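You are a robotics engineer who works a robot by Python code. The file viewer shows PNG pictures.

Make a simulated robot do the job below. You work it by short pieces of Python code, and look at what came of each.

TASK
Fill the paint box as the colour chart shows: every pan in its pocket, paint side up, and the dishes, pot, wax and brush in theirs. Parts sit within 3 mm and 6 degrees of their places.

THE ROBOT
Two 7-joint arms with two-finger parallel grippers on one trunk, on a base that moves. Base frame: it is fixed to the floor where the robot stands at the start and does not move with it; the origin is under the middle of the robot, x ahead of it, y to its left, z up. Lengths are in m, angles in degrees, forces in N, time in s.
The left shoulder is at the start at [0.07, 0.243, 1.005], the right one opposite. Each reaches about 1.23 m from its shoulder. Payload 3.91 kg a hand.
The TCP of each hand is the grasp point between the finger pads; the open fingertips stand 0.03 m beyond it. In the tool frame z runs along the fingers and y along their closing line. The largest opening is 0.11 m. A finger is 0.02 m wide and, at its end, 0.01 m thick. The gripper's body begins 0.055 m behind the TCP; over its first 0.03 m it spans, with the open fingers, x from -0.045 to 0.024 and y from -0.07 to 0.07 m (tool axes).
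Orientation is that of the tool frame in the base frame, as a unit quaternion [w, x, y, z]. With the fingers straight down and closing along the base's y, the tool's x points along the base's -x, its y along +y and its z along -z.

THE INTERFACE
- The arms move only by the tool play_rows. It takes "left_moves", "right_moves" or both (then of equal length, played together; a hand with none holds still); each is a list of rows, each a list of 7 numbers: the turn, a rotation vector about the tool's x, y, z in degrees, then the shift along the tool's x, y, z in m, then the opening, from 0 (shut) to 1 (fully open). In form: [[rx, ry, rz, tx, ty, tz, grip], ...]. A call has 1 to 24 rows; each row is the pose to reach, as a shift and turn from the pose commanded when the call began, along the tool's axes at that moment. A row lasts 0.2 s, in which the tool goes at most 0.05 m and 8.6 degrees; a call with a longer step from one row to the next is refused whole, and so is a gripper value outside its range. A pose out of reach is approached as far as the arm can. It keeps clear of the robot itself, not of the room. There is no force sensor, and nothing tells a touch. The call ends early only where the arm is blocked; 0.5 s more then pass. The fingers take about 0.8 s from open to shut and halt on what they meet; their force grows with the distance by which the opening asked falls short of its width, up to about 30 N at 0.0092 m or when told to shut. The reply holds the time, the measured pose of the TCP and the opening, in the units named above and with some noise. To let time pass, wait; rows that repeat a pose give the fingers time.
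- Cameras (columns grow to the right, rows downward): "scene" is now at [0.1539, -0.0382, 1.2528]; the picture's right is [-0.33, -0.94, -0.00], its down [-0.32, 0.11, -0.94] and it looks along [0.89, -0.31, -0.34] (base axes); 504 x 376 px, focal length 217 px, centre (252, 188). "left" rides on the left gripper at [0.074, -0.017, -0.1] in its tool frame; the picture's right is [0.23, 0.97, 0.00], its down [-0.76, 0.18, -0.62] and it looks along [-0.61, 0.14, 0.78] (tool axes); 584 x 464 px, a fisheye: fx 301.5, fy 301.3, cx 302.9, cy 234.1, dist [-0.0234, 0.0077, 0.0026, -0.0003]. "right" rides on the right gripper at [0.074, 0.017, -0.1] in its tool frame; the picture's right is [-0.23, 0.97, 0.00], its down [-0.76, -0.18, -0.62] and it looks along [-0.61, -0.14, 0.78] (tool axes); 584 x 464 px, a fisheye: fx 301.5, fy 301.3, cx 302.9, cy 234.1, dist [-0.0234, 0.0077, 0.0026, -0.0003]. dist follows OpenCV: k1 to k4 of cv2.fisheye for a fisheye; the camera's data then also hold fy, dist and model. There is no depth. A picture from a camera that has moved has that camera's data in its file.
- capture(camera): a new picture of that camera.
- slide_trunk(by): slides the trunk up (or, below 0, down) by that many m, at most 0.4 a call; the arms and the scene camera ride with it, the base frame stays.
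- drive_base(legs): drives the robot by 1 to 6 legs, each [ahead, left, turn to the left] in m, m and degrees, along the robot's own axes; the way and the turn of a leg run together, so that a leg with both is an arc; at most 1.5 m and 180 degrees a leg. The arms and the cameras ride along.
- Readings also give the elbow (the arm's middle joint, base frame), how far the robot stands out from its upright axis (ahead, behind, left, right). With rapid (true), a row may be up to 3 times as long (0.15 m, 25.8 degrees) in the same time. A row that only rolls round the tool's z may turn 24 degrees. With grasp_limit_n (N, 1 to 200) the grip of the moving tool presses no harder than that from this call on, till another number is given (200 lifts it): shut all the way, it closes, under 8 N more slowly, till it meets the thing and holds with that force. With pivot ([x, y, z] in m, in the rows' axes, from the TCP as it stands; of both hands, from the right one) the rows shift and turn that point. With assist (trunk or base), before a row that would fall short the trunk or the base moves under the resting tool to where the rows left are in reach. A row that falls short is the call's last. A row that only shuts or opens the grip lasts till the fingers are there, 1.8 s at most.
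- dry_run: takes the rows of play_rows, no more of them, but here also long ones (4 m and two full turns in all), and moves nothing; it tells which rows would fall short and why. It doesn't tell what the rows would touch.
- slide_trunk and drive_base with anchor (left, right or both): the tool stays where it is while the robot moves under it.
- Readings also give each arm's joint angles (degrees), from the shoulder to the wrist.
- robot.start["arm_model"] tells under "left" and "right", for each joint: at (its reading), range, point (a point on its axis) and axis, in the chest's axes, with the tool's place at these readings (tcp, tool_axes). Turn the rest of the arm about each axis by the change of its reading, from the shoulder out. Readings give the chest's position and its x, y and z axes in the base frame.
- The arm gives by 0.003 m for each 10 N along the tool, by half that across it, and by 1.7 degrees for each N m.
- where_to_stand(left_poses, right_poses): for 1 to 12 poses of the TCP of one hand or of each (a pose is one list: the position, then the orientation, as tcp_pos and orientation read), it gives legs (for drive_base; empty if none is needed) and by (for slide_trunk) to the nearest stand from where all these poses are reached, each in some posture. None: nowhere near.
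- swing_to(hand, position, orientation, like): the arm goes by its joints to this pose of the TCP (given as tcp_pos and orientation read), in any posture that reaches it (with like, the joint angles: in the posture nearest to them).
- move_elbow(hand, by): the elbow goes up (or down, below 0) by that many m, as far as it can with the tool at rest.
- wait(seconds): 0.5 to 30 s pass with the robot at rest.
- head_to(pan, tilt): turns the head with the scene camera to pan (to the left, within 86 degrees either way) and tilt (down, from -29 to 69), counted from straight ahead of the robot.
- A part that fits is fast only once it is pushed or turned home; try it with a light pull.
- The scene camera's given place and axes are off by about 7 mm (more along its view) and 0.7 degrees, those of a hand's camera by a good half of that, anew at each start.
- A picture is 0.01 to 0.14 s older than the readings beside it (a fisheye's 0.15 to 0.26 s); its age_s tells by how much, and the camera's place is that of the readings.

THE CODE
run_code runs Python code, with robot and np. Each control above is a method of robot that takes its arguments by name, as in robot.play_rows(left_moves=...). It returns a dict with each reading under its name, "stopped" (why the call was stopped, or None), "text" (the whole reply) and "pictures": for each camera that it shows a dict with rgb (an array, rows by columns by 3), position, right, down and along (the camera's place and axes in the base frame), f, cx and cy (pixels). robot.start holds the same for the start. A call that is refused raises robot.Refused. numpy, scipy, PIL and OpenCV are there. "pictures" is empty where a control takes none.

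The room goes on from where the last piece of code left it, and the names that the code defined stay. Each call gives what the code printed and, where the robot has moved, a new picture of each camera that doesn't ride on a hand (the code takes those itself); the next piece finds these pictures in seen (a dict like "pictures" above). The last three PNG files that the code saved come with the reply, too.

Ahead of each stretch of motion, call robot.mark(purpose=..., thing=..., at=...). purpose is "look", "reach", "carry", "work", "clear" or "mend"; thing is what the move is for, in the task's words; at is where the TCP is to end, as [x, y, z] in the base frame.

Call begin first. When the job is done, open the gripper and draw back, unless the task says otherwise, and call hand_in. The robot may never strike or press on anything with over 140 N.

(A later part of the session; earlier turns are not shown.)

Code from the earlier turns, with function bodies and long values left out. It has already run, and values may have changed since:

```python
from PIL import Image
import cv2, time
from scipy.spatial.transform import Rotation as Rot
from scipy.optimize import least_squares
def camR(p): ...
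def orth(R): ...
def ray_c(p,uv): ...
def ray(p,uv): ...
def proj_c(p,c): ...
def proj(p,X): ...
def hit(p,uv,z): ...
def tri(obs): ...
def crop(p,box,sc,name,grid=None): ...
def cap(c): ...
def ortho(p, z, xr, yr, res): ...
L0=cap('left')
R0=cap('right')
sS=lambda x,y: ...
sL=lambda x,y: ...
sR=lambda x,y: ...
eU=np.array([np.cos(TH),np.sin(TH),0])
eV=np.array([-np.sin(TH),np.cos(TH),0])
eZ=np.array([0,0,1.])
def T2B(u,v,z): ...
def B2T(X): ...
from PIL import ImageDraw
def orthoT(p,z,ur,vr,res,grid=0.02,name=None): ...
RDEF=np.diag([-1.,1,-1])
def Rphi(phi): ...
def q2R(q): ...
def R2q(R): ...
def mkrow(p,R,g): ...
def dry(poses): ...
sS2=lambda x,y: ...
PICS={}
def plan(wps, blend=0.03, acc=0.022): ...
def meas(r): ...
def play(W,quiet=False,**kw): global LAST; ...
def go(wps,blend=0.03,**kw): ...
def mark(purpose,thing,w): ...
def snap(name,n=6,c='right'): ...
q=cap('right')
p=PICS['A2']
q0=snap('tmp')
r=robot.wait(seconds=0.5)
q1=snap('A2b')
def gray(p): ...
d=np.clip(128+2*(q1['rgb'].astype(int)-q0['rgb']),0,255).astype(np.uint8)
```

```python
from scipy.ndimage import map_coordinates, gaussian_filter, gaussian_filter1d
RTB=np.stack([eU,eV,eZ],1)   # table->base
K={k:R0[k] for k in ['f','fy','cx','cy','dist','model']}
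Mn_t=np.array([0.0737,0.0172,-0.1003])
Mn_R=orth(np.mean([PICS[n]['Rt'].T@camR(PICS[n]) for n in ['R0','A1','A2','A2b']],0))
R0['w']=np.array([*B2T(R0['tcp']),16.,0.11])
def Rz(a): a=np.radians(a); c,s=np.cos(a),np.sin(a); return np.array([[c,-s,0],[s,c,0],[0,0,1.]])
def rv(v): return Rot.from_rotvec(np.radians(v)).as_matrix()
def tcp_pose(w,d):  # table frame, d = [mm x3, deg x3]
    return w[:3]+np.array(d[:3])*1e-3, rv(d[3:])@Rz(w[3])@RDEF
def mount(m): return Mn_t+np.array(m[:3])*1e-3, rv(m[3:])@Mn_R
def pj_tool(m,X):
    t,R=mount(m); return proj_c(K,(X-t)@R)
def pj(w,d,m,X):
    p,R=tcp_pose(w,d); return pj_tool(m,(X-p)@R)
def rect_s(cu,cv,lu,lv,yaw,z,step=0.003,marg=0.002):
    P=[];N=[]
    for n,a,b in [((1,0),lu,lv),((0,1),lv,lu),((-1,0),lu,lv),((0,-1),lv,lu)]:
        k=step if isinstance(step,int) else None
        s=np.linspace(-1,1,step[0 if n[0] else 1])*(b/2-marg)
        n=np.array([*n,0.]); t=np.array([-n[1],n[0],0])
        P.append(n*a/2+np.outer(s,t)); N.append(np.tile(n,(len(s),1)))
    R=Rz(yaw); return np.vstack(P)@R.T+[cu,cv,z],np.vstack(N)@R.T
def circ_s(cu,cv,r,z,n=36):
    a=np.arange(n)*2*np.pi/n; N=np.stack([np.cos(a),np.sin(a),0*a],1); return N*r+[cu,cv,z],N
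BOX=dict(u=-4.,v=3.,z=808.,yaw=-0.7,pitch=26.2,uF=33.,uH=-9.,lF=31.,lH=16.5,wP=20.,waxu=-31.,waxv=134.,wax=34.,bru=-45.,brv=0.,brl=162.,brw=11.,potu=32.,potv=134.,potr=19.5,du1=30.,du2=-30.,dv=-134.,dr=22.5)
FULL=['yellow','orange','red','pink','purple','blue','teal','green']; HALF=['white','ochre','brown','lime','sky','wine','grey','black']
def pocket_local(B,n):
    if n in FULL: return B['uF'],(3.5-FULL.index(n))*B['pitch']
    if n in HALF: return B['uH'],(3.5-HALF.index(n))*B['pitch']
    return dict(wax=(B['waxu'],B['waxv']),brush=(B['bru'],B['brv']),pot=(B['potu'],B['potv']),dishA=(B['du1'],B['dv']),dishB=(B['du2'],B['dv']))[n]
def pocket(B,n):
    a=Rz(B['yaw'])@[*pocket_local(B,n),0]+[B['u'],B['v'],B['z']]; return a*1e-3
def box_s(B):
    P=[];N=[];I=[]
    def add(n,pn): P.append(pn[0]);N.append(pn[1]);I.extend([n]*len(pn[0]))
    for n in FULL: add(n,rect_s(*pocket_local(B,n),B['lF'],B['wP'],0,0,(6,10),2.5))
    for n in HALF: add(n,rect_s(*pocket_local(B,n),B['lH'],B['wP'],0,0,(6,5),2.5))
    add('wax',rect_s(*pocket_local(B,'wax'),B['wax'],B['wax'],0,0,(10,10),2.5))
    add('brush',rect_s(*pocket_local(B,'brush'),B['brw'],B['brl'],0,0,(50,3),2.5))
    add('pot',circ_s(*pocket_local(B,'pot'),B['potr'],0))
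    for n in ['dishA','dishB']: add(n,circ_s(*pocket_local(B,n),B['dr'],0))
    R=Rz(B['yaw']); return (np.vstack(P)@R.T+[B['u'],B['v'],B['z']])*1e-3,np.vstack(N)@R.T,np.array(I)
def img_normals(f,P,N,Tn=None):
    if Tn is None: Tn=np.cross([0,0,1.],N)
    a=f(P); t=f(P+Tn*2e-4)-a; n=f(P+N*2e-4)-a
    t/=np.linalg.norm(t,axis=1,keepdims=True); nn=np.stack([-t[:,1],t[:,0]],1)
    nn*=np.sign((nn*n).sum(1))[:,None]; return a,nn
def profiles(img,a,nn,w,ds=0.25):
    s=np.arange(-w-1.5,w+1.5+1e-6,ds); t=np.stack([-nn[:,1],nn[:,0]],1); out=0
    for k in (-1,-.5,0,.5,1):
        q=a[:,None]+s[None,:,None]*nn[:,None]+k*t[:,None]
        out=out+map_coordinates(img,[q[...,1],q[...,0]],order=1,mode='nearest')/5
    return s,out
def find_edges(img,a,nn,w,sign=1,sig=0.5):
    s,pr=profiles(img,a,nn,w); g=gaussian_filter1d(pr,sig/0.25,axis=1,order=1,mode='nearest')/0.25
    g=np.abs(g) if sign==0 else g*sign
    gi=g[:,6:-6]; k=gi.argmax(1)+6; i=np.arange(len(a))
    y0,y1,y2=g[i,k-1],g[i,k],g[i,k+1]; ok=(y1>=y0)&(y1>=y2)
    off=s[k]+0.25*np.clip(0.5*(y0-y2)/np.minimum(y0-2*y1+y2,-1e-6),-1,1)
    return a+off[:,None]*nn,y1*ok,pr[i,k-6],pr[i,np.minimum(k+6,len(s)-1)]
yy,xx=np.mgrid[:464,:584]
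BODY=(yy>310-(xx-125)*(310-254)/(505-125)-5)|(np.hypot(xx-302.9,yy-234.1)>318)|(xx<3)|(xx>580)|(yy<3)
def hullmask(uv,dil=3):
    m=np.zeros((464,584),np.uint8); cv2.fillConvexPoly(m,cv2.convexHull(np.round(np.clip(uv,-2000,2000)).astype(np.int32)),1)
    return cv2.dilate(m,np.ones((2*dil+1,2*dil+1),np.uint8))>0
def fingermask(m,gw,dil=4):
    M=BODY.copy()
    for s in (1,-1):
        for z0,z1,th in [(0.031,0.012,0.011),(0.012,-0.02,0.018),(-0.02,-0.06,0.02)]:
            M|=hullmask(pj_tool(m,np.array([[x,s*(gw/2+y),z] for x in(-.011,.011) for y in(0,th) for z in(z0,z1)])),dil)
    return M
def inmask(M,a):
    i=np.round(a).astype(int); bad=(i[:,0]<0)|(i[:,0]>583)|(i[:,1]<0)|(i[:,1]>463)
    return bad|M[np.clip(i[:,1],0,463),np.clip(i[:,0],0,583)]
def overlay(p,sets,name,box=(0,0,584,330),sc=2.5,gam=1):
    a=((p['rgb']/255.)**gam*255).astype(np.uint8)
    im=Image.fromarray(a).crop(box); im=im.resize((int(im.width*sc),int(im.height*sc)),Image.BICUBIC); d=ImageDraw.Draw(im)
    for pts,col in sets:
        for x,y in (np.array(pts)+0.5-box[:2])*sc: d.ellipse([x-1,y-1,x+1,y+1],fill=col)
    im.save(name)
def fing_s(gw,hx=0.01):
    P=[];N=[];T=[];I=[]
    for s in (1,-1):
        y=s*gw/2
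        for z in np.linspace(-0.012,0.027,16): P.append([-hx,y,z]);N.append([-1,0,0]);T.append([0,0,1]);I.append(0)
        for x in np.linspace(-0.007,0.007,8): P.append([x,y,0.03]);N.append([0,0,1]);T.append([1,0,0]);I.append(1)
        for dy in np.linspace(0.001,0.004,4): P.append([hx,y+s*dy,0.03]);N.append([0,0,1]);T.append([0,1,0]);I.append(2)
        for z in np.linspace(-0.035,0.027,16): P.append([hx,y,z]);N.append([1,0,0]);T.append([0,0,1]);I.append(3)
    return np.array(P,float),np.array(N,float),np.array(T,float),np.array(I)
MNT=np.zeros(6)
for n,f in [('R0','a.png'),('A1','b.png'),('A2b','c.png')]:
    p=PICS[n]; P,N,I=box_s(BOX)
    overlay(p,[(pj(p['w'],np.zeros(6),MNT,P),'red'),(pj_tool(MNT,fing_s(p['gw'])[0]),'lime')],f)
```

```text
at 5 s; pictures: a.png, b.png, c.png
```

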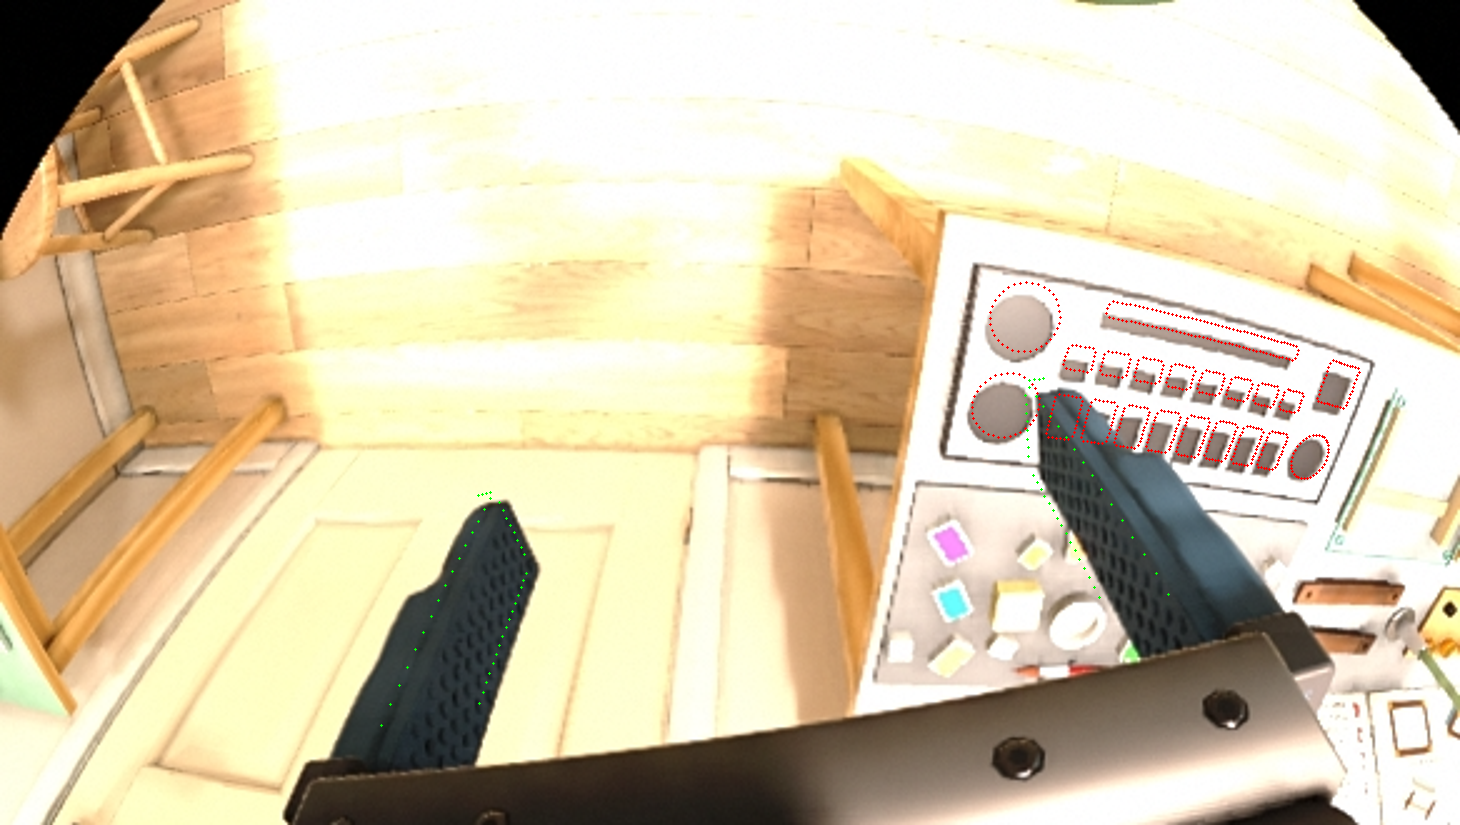

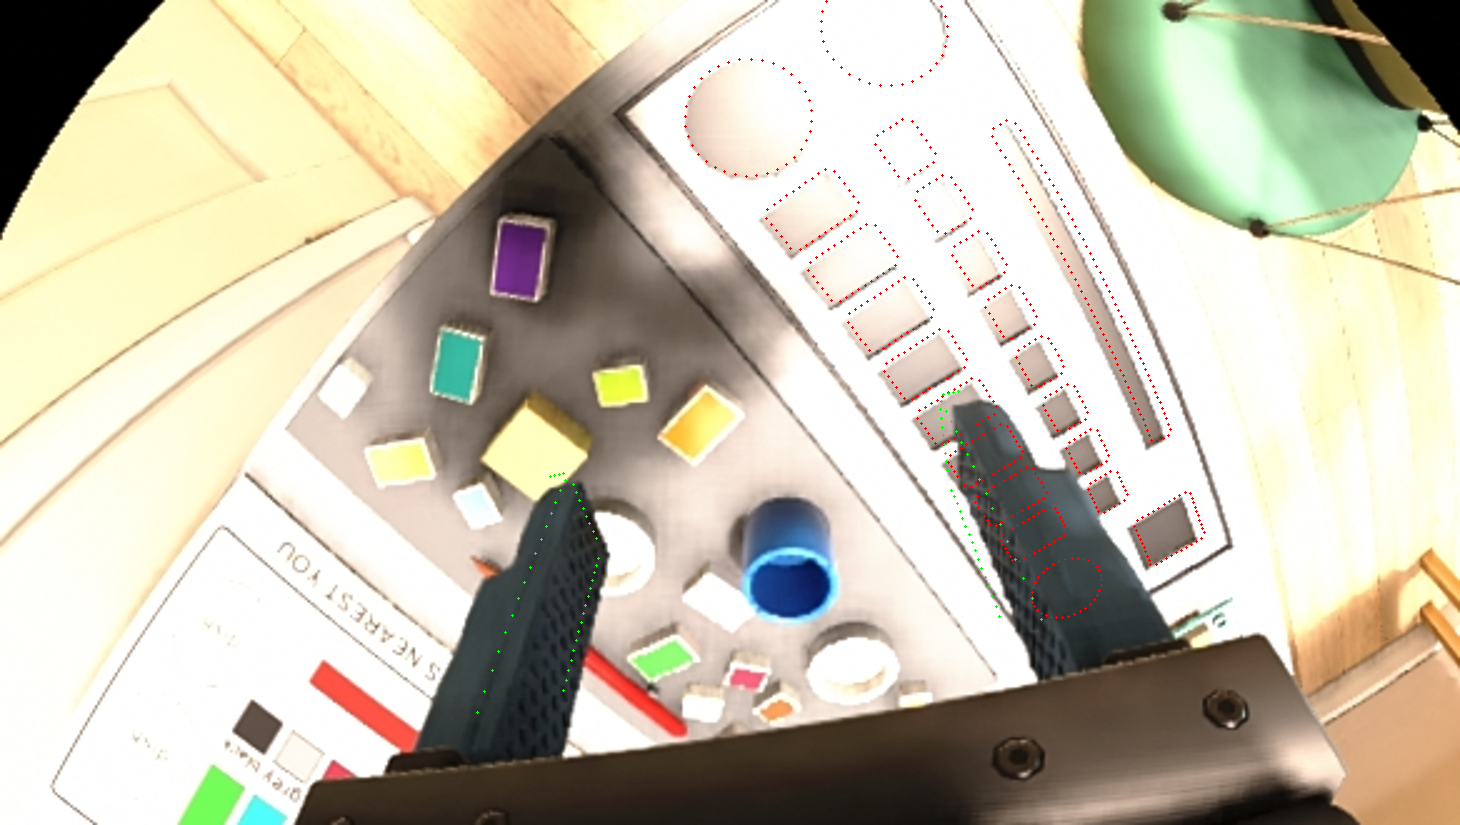

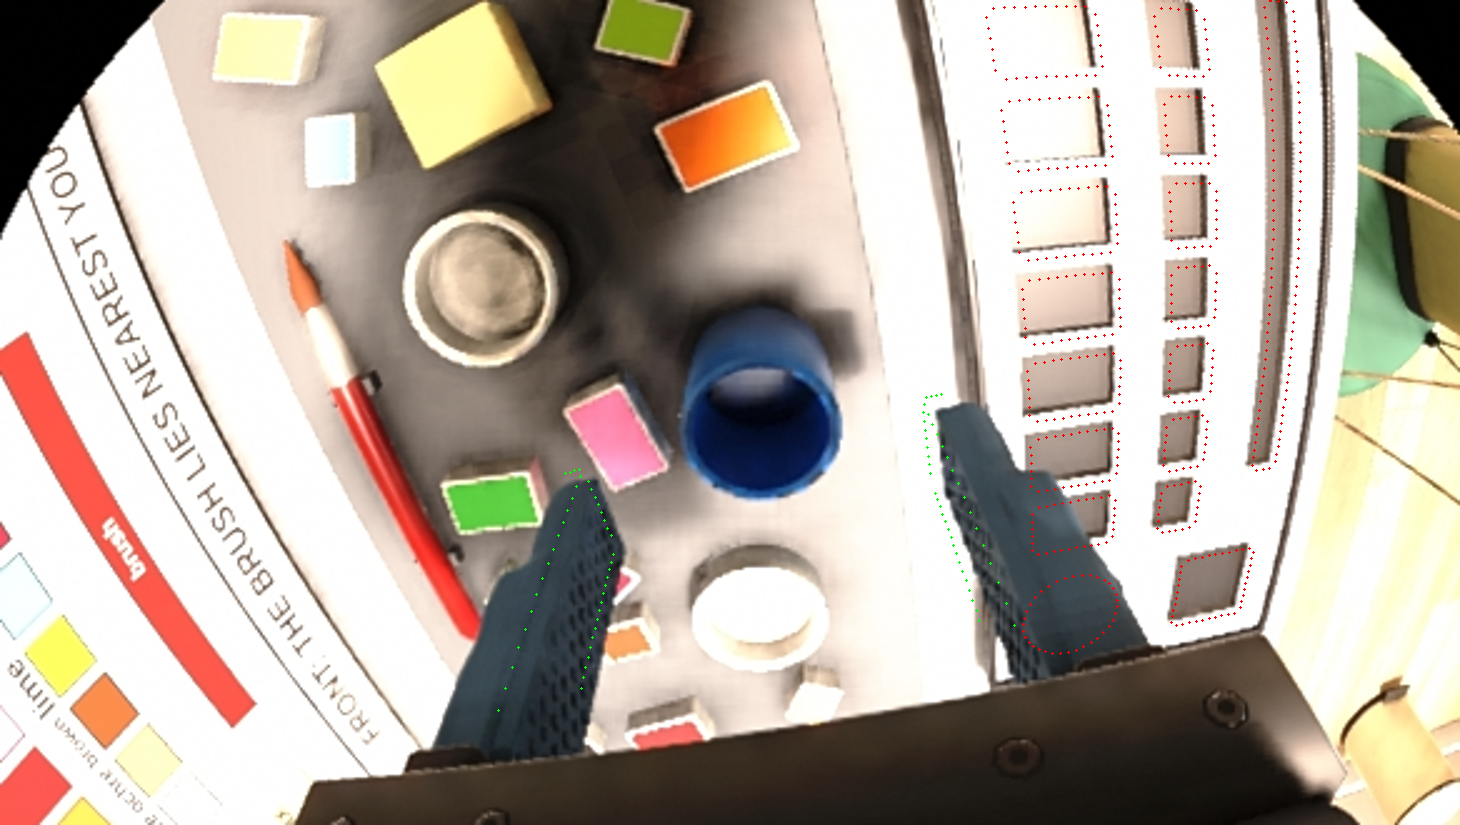

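```python
def G(p):
    if 'g' not in p: p['g']=gray(p)
    return p['g']
def fing_obs(p,m,hx,w):
    P,N,T,I=fing_s(p['gw'],hx); a,nn=img_normals(lambda X:pj_tool(m,X),P,N,T)
    e,st,lo,hi=find_edges(G(p),a,nn,w,1)
    ok=(I<3)&(st>12)&(lo<100)&(hi>110)&~inmask(BODY,a)
    return ok,e,nn
hx=0.0095; m=np.zeros(6); names=['R0','A1','A2b']
for w in [7,4,2,1.5]:
    obs={n:fing_obs(PICS[n],m,hx,w) for n in names}
    def res(x):
        out=[]
        for n,(ok,e,nn) in obs.items():
            P=fing_s(PICS[n]['gw'],x[6]*1e-3)[0]; out.append(((pj_tool(x[:6],P)-e)*nn).sum(1)[ok]/0.3)
        return np.r_[np.concatenate(out),x[:3]/3,x[3:6]/0.25,(x[6]-10)/1,(x[7])/1]
    def res2(x):
        out=[]
        for n,(ok,e,nn) in obs.items():
            P=fing_s(PICS[n]['gw'],x[6]*1e-3)[0]; out.append((((pj_tool(x[:6],P)-e)*nn).sum(1)[ok]-x[7]*0.3)/0.3)
        return np.r_[np.concatenate(out),x[:3]/3,x[3:6]/0.25,(x[6]-10)/1,(x[7])/1]
    s=least_squares(res2,np.r_[m,hx*1e3,0],loss='soft_l1'); m=s.x[:6]; hx=s.x[6]*1e-3
    print(w,s.x,np.median(np.abs(s.fun))*0.3,len(s.fun))
print(np.sqrt(np.diag(np.linalg.inv(s.jac.T@s.jac))))
for n,f in [('R0','a.png'),('A2b','c.png')]:
    p=PICS[n]; ok,e,nn=obs[n]
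    overlay(p,[(e[ok],'red'),(pj_tool(m,fing_s(p['gw'],hx)[0]),'lime')],f,box=(150,140,500,310),sc=4.5,gam=0.6)
```

```text
7 [ 2.5285 -3.0657 -2.4488 -0.2244  0.2546 -0.3691 10.2341  5.3291] 0.21696291265117007 160
4 [ 2.5932 -2.7453 -2.6869 -0.1929  0.2812 -0.2296 10.1882  5.8086] 0.1863565935889501 164
2 [ 2.7047 -2.3938 -2.0764 -0.0644  0.1494 -0.1712 10.0839  4.9818] 0.1534590341227835 152
1.5 [ 2.6283 -2.4535 -1.5859 -0.0582  0.1113 -0.2052 10.029   3.8576] 0.12455194563691951 111
[0.3659 0.2895 0.4769 0.0851 0.1796 0.0769 0.104  0.6833]
at 5 s; pictures: a.png, c.png
```

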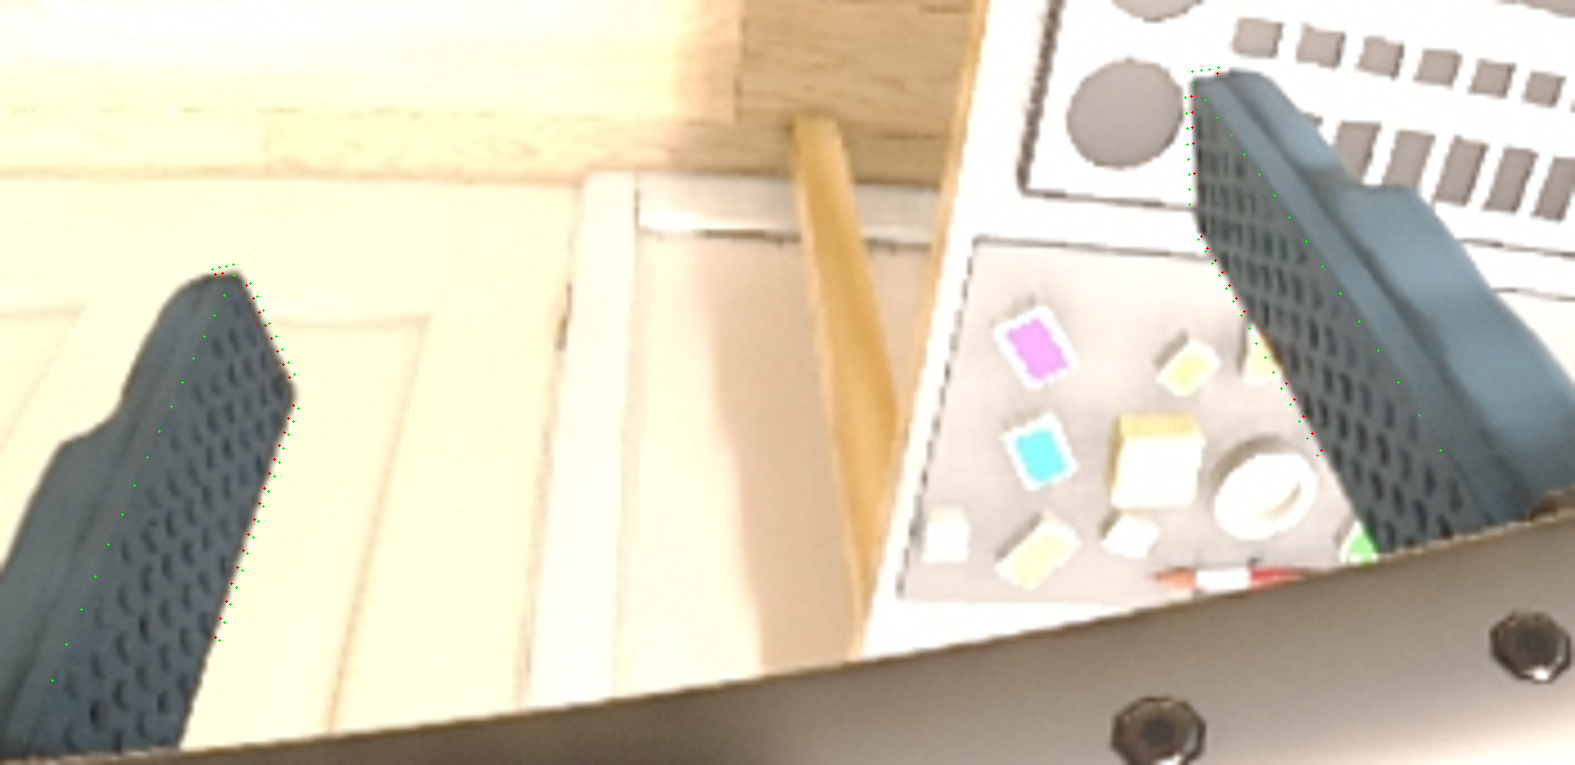

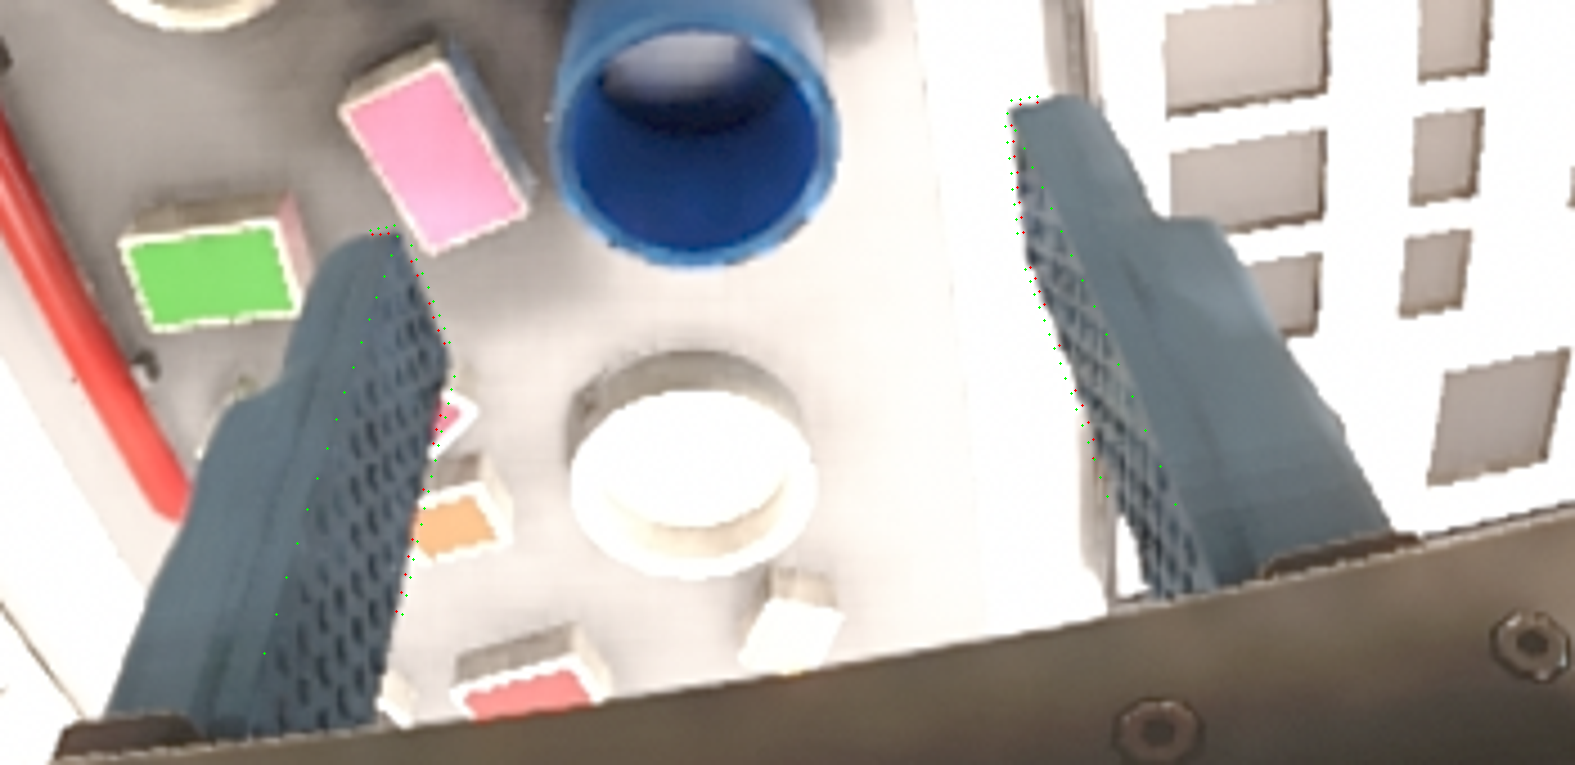

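```python
PAR={};PRI={}
def addp(k,v,s,mean=None): PAR[k]=float(v); PRI[k]=(float(v if mean is None else mean),s)
MK=['m%d'%i for i in range(6)]
for i,k in enumerate(MK): addp(k,m[i],3 if i<3 else 0.3,0)
addp('hx',10,0.5); addp('gap',0.5,1.0); addp('bf',0.4,0.3); addp('bb',0.3,0.3)
for k,v in BOX.items(): addp('B'+k,v,{'u':10,'v':10,'z':10,'yaw':3,'uF':2,'brv':0.05}.get(k,2))
PRI['Bdu1']=(30,2)
BK=['B'+k for k in BOX]
for k in ['tx','ty']: addp('B'+k,0,0.05)
def getB(P=PAR): return {k:P['B'+k] for k in BOX}
def getM(P=PAR): return np.array([P[k] for k in MK])
def DK(n): return ['%s.d%d'%(n,i) for i in range(6)]
def getD(n,P=PAR): return np.array([P[k] for k in DK(n)])
def read_dev(p):
    # hand pose deviation from command according to the TCP reading and the camera's data
    w=p['w']; R0_=Rz(w[3])@RDEF
    Rc=orth(camR(p))@Mn_R.T; pc=p['position']-Rc@Mn_t
    d1=np.r_[(B2T(p['tcp'])-w[:3])*1e3,Rot.from_matrix(RTB.T@p['Rt']@R0_.T).as_rotvec(degrees=True)]
    d2=np.r_[(B2T(pc)-w[:3])*1e3,Rot.from_matrix(RTB.T@Rc@R0_.T).as_rotvec(degrees=True)]
    return d1,d2
def addpic(n):
    d1,d2=read_dev(PICS[n]); d=(d1+d2)/2
    for i,k in enumerate(DK(n)): addp(k,d[i],0.8 if i<3 else 0.12)
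def PJ(n,P=PAR):
    w=PICS[n]['w']; d=getD(n,P); m=getM(P)
    return lambda X:pj(w,d,m,X)
BLK={}
def solve(blocks,free=None,iters=6,verbose=False):
    keys=sorted({k for b in blocks for k in b['keys'] if free is None or free(k)}); ix={k:i for i,k in enumerate(keys)}
    for it in range(iters):
        H=np.diag([1/PRI[k][1]**2 for k in keys]); g=np.array([(PAR[k]-PRI[k][0])/PRI[k][1]**2 for k in keys])
        for b in blocks:
            ks=[k for k in b['keys'] if k in ix]
            if not ks: continue
            r=b['f'](PAR)
            if len(r)==0: continue
            J=np.zeros((len(r),len(ks)))
            for j,k in enumerate(ks):
                v=PAR[k]; PAR[k]=v+1e-3; J[:,j]=(b['f'](PAR)-r)/1e-3; PAR[k]=v
            c=b.get('c',0.7); w=1/(1+(r/c)**2)/b.get('sig',0.5)**2 if it>0 or b.get('fine') else 1/np.sqrt(1+(r/c)**2)/b.get('sig',0.5)**2
            ii=[ix[k] for k in ks]; H[np.ix_(ii,ii)]+=J.T@(J*w[:,None]); g[ii]+=J.T@(r*w)
        dx=-np.linalg.solve(H,g)
        for k,d in zip(keys,dx): PAR[k]+=d
        if np.abs(dx).max()<0.005: break
    return dict(zip(keys,np.sqrt(np.diag(np.linalg.inv(H)))))
def blk_fing(n,w=3):
    p=PICS[n]; gw=p['gw']
    P,N,T,I=fing_s(gw+PAR['gap']*1e-3,PAR['hx']*1e-3); m=getM(); a,nn=img_normals(lambda X:pj_tool(m,X),P,N,T)
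    e,st,lo,hi=find_edges(G(p),a,nn,w,1); ok=(I<3)&(st>12)&(lo<100)&(hi>110)&~inmask(BODY,a)
    f=lambda Q:((pj_tool(getM(Q),fing_s(gw+Q['gap']*1e-3,Q['hx']*1e-3)[0][ok])-e[ok])*nn[ok]).sum(1)-Q['bf']
    return dict(keys=MK+['gap','hx','bf'],f=f,e=e[ok],pic=n)
def occl(n):
    p=PICS[n]; M=fingermask(getM(),p['gw'])
    for X in p.get('occ',[]): M=M|hullmask(PJ(n)(X),3)
    for X in p.get('occ_tool',[]): M=M|hullmask(pj_tool(getM(),X),3)
    return M
def blk_box(n,w=3):
    p=PICS[n]; P,N,I=box_s(getB()); a,nn=img_normals(PJ(n),P,N)
    e,st,lo,hi=find_edges(G(p),a,nn,w,1)
    ok=(st>12)&(hi>lo*1.25)&(hi>60)&~inmask(occl(n),a)&~np.isin(I,p.get('filled',[]))
    f=lambda Q:((PJ(n,Q)(box_s(getB(Q))[0][ok])-e[ok])*nn[ok]).sum(1)-Q['bb']*sat
    sat=np.clip((hi[ok]-215)/35,0,1)
    return dict(keys=MK+BK+DK(n)+['bb'],f=f,e=e[ok],pic=n,I=I[ok])
def rms(b): r=b['f'](PAR); return len(r),round(float(np.median(np.abs(r))*1.48),2) if len(r) else None
names=['R0','A1','A2b']
for n in names: addpic(n); print(n,*read_dev(PICS[n]))
solve([blk_fing(n) for n in names]); PAR['Bu']=-2.5
for w in [5,4,3,2,2]:
    bl=[blk_fing(n) for n in names]+[blk_box(n,w) for n in names]
    sd=solve(bl); print(w,[rms(b) for b in bl])
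for k in sd: print(k,round(PAR[k],2),'+-',round(sd[k],2),end=' | ')
for n,f,b in zip(names,['a.png','b.png','c.png'],bl[3:]):
    overlay(PICS[n],[(b['e'],'red'),(PJ(n)(box_s(getB())[0]),'blue')],f,box=(260,0,584,260),sc=4)
```

```text
R0 [0.     0.     0.     0.0786 0.1417 0.    ] [-0.109   0.7296 -0.4178  0.0086  0.242   0.0001]
A1 [-1.1881 -0.2999  0.8     0.2615  0.2233  0.182 ] [-0.1361  0.292   1.4513  0.2103  0.2078  0.2692]
A2b [-3.1149  2.9482  0.     -0.1141  0.2295  0.0608] [-2.2487  2.7977  1.7437  0.0073  0.2215 -0.0105]
5 [(56, 0.19), (51, 0.43), (54, 0.27), (466, 0.19), (201, 0.14), (328, 0.17)]
4 [(56, 0.19), (51, 0.43), (54, 0.26), (494, 0.18), (201, 0.15), (351, 0.18)]
3 [(56, 0.19), (51, 0.43), (54, 0.26), (494, 0.18), (202, 0.15), (351, 0.18)]
2 [(56, 0.19), (51, 0.43), (54, 0.26), (494, 0.18), (202, 0.15), (351, 0.18)]
2 [(56, 0.19), (51, 0.43), (54, 0.26), (494, 0.18), (202, 0.15), (351, 0.18)]
A1.d0 -0.43 +- 0.55 | A1.d1 -0.74 +- 0.52 | A1.d2 0.33 +- 0.57 | A1.d3 0.23 +- 0.1 | A1.d4 0.17 +- 0.11 | A1.d5 0.27 +- 0.08 | A2b.d0 -2.53 +- 0.62 | A2b.d1 3.11 +- 0.59 | A2b.d2 1.21 +- 0.62 | A2b.d3 -0.08 +- 0.09 | A2b.d4 0.24 +- 0.1 | A2b.d5 0.02 +- 0.08 | Bbrl 163.04 +- 0.66 | Bbru -43.65 +- 0.77 | Bbrv -0.0 +- 0.05 | Bbrw 12.54 +- 0.15 | Bdr 23.01 +- 0.15 | Bdu1 28.62 +- 0.78 | Bdu2 -29.64 +- 0.79 | Bdv -133.29 +- 0.4 | BlF 31.84 +- 0.19 | BlH 16.85 +- 0.16 | Bpitch 26.02 +- 0.08 | Bpotr 20.36 +- 0.25 | Bpotu 28.53 +- 0.81 | Bpotv 133.33 +- 0.52 | Bu -3.22 +- 0.95 | BuF 33.47 +- 0.77 | BuH -7.62 +- 0.76 | Bv -0.89 +- 0.72 | BwP 20.94 +- 0.15 | Bwax 34.9 +- 0.28 | Bwaxu -29.68 +- 0.77 | Bwaxv 133.16 +- 0.44 | Byaw -0.43 +- 0.1 | Bz 812.8 +- 1.06 | R0.d0 -0.44 +- 0.69 | R0.d1 0.9 +- 0.67 | R0.d2 0.22 +- 0.69 | R0.d3 0.09 +- 0.09 | R0.d4 0.17 +- 0.1 | R0.d5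 0.03 +- 0.08 | bb 0.72 +- 0.05 | bf 0.43 +- 0.27 | gap 1.29 +- 0.32 | hx 9.8 +- 0.11 | m0 3.38 +- 0.29 | m1 -2.86 +- 0.25 | m2 -2.01 +- 0.41 | m3 -0.21 +- 0.07 | m4 -0.0 +- 0.1 | m5 -0.29 +- 0.07 |
at 5 s; pictures: a.png, b.png, c.png
```

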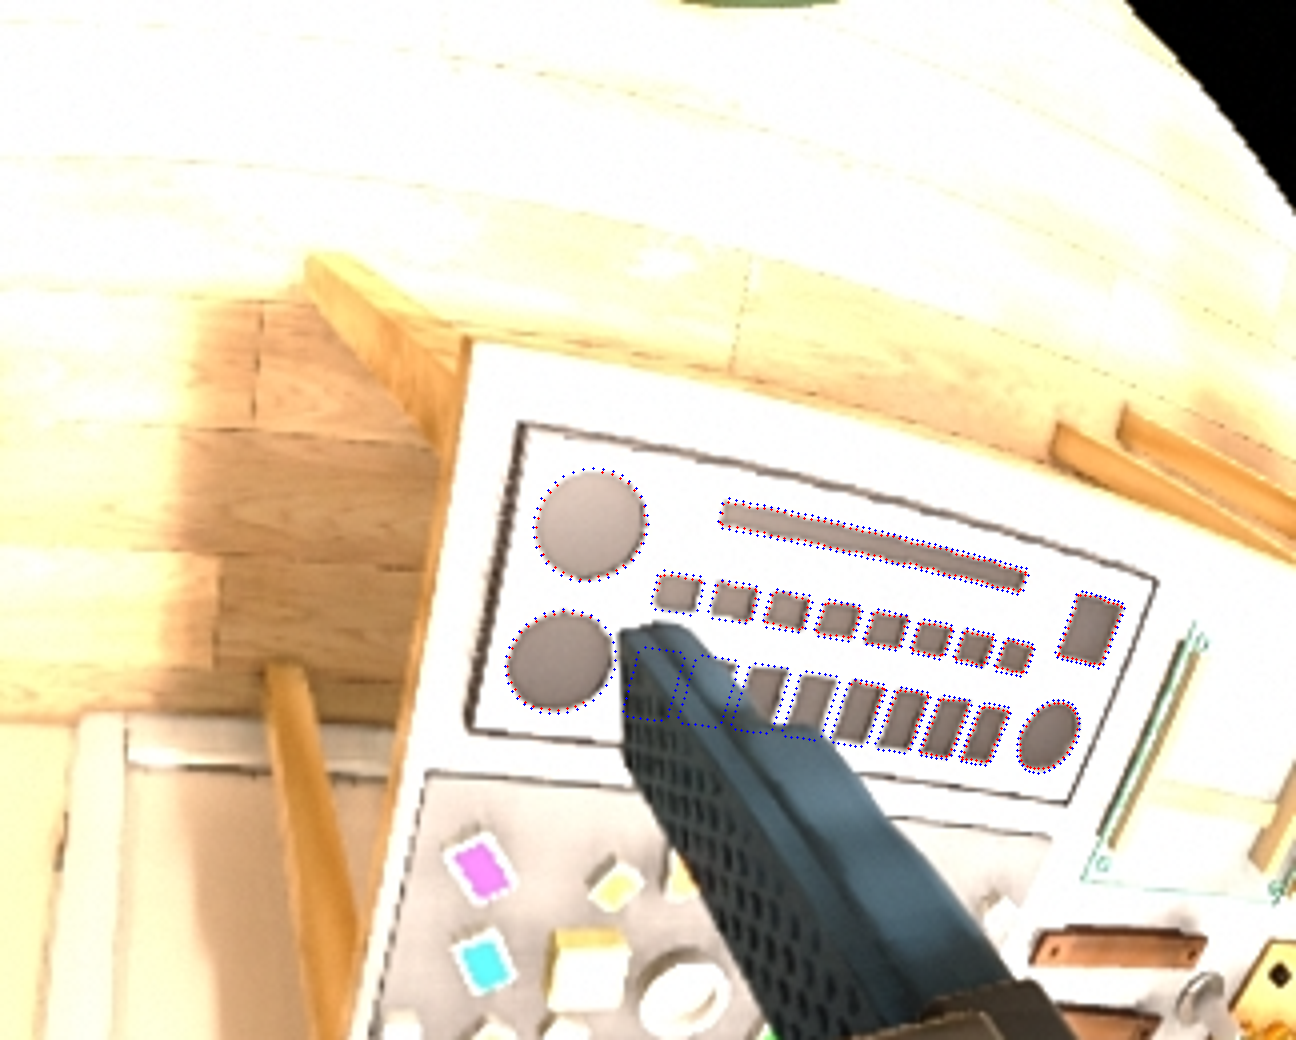

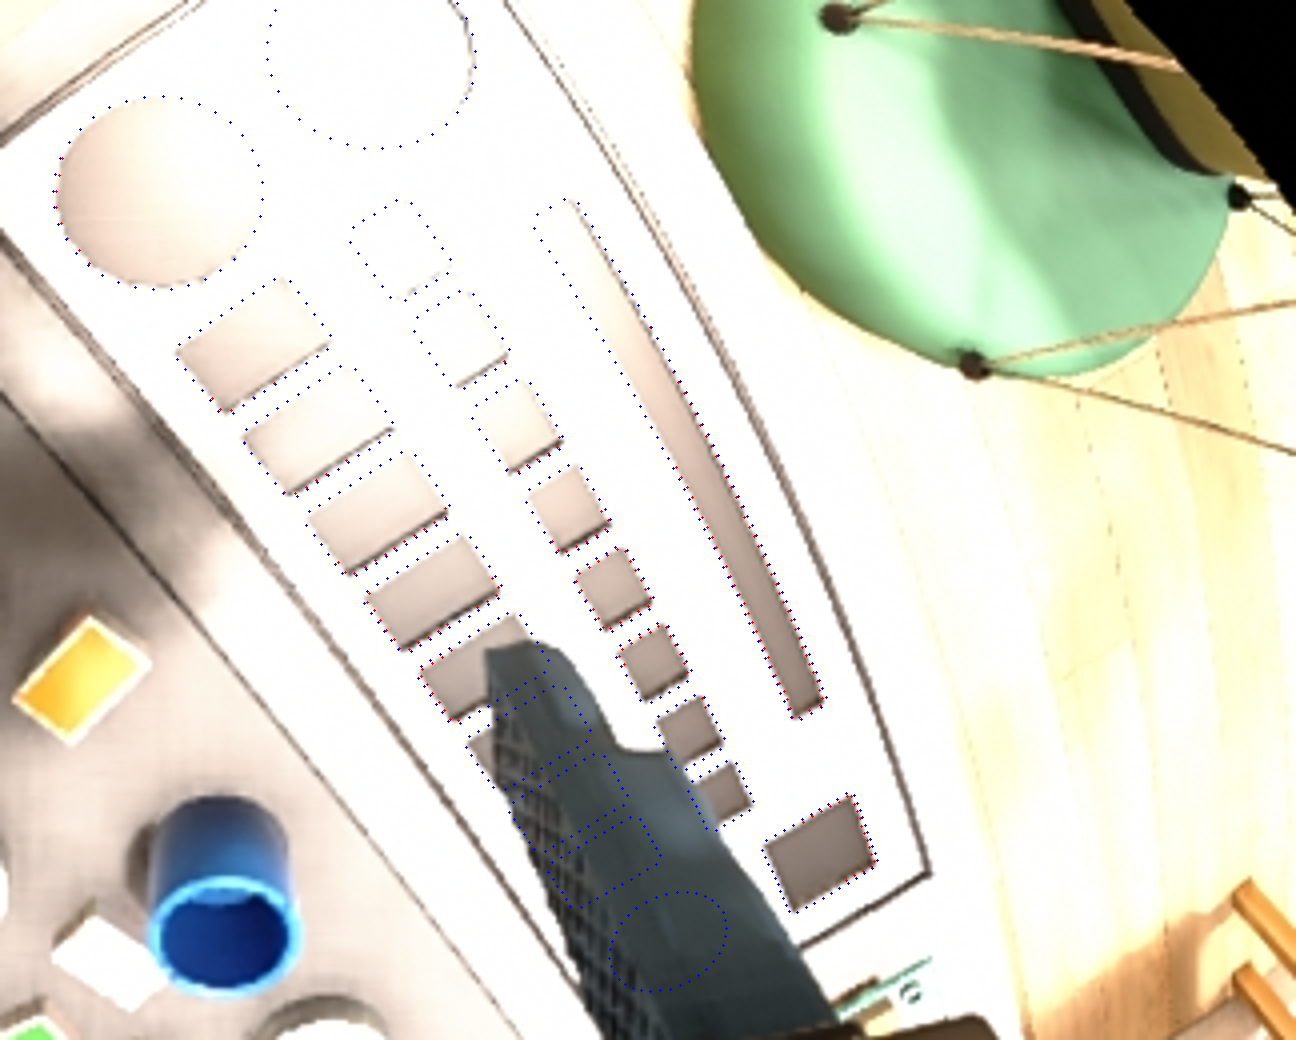

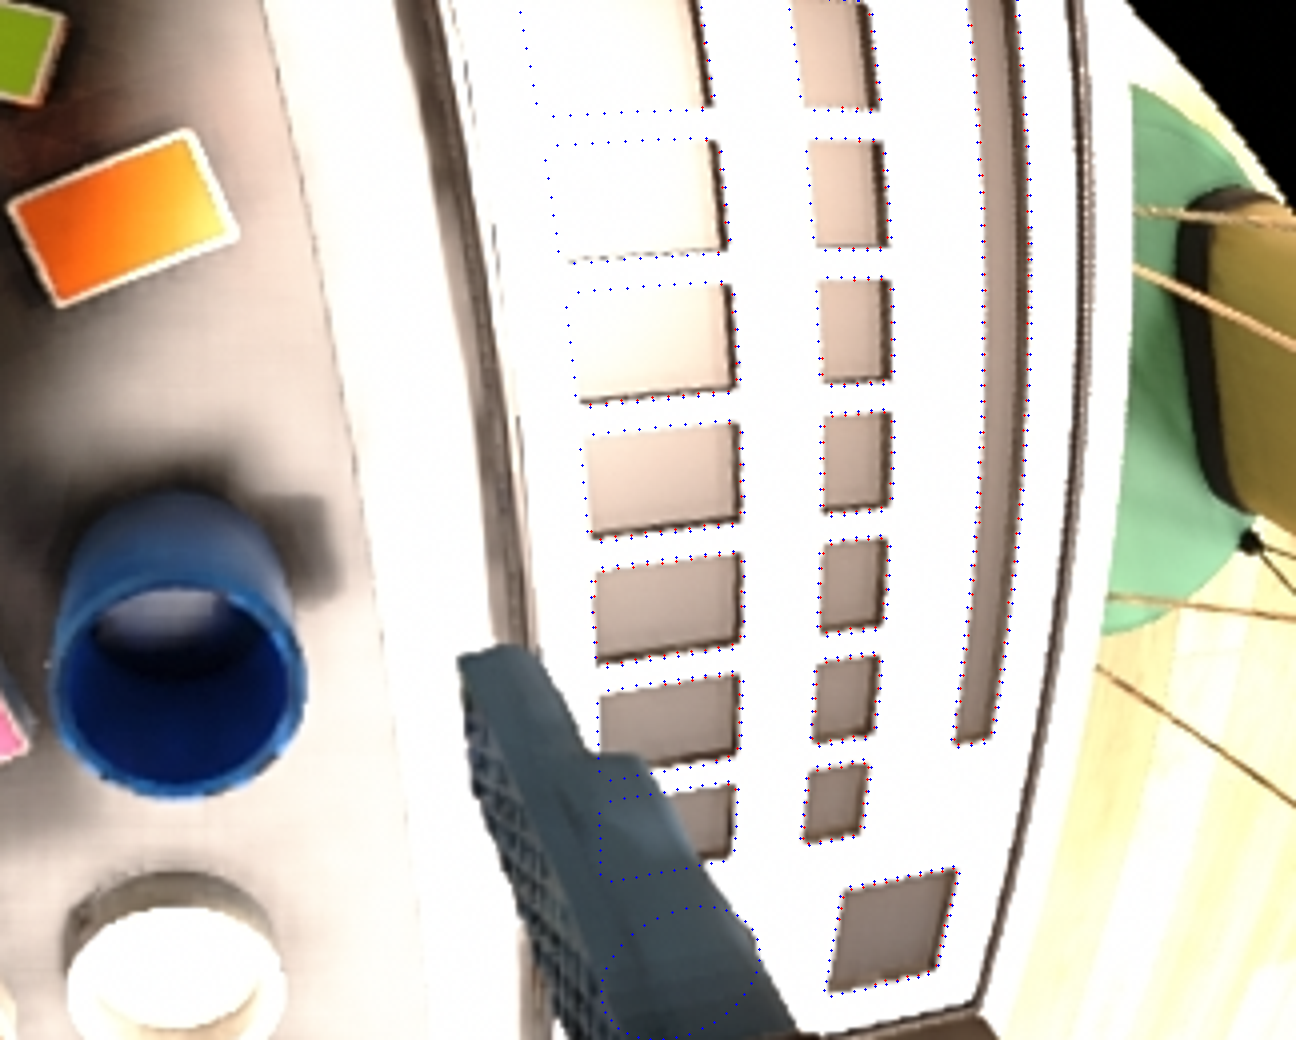

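```python
def campose(n):
    p,R=tcp_pose(PICS[n]['w'],getD(n)); t,Rm=mount(getM()); return p+R@t,R@Rm
def hitT(n,uv,z):
    c,R=campose(n); d=ray_c(K,uv)@R.T; return c+d*((z-c[2])/d[:,2])[:,None]
def triT(obs):
    A=np.zeros((3,3)); b=np.zeros(3)
    for n,uv in obs:
        c,R=campose(n); d=R@ray_c(K,uv)[0]; M=np.eye(3)-np.outer(d,d); A+=M; b+=M@c
    X=np.linalg.solve(A,b); return np.round(X*1e3,1),[np.round(PJ(n)(X[None])[0]-uv,1) for n,uv in obs]
def orthoN(n,z,ur,vr,res,grid=0.01,name=None,gam=1,sets=()):
    us=np.arange(ur[1],ur[0],-res); vs=np.arange(vr[1],vr[0],-res)
    U,V=np.meshgrid(us,vs,indexing='ij')
    uv=PJ(n)(np.stack([U.ravel(),V.ravel(),np.full(U.size,z)],1)).astype(np.float32)
    a=cv2.remap(PICS[n]['rgb'],uv[:,0].reshape(U.shape),uv[:,1].reshape(U.shape),cv2.INTER_CUBIC)
    im=Image.fromarray(((a/255.)**gam*255).astype(np.uint8)); d=ImageDraw.Draw(im)
    if grid:
        for u in np.arange(np.ceil(ur[0]/grid)*grid,ur[1],grid):
            y=(ur[1]-u)/res; d.text((2,y-5),'%d'%round(u*1000),fill=(255,0,0))
            for v in np.arange(np.ceil(vr[0]/grid)*grid,vr[1],grid):
                x=(vr[1]-v)/res; d.ellipse([x-1,y-1,x+1,y+1],fill=(0,200,255))
        for v in np.arange(np.ceil(vr[0]/grid)*grid,vr[1],grid):
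            x=(vr[1]-v)/res; d.text((x-8,2),'%d'%round(v*1000),fill=(255,0,0))
    for P,col in sets:
        for u,v in np.array(P)[:,:2]:
            x=(vr[1]-v)/res; y=(ur[1]-u)/res; d.ellipse([x-1,y-1,x+1,y+1],fill=col)
    if name: im.save(name)
    return im
a2=lambda x,y:('A2b',np.array([70+x/5-.5,y/5-.5])); a1=lambda x,y:('A1',np.array([110+x/6-.5,70+y/6-.5]))
print('orange',triT([a2(1105,272),a1(1022,600)]))
print('yellow',triT([a2(170,98),a1(300,688)]))
print('sky',triT([a2(311,302),a1(486,793)]))
print('wax',triT([a2(402,135),a1(494,683)]))
print('pot',triT([a2(1175,855),('A1',np.array([315.5,233]))]))
orthoN('A1',0.816,(0.08,0.28),(-0.19,0.19),0.00025,name='a.png')
orthoN('A2b',0.816,(0.08,0.28),(-0.19,0.19),0.00025,name='b.png')
orthoT(L0,0.816,(0.08,0.28),(-0.19,0.19),0.00025,grid=0.01,name='c.png')
```

```text
orange (array([114.8, -50.1, 816.8]), [array([0., 0.]), array([-0., -0.])])
yellow (array([ 231.7, -124.6,  814.9]), [array([-0.3,  0. ]), array([ 0.2, -0.1])])
sky (array([220. , -84.3, 815.4]), [array([-0.1,  0. ]), array([ 0.1, -0. ])])
wax (array([196. , -99.8, 821.3]), [array([-0.6, -0. ]), array([ 0.4, -0.2])])
pot (array([122.1,  19.3, 846.2]), [array([-0.2, -0.3]), array([0.2, 0.1])])
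at 5 s; pictures: a.png, b.png, c.png
```

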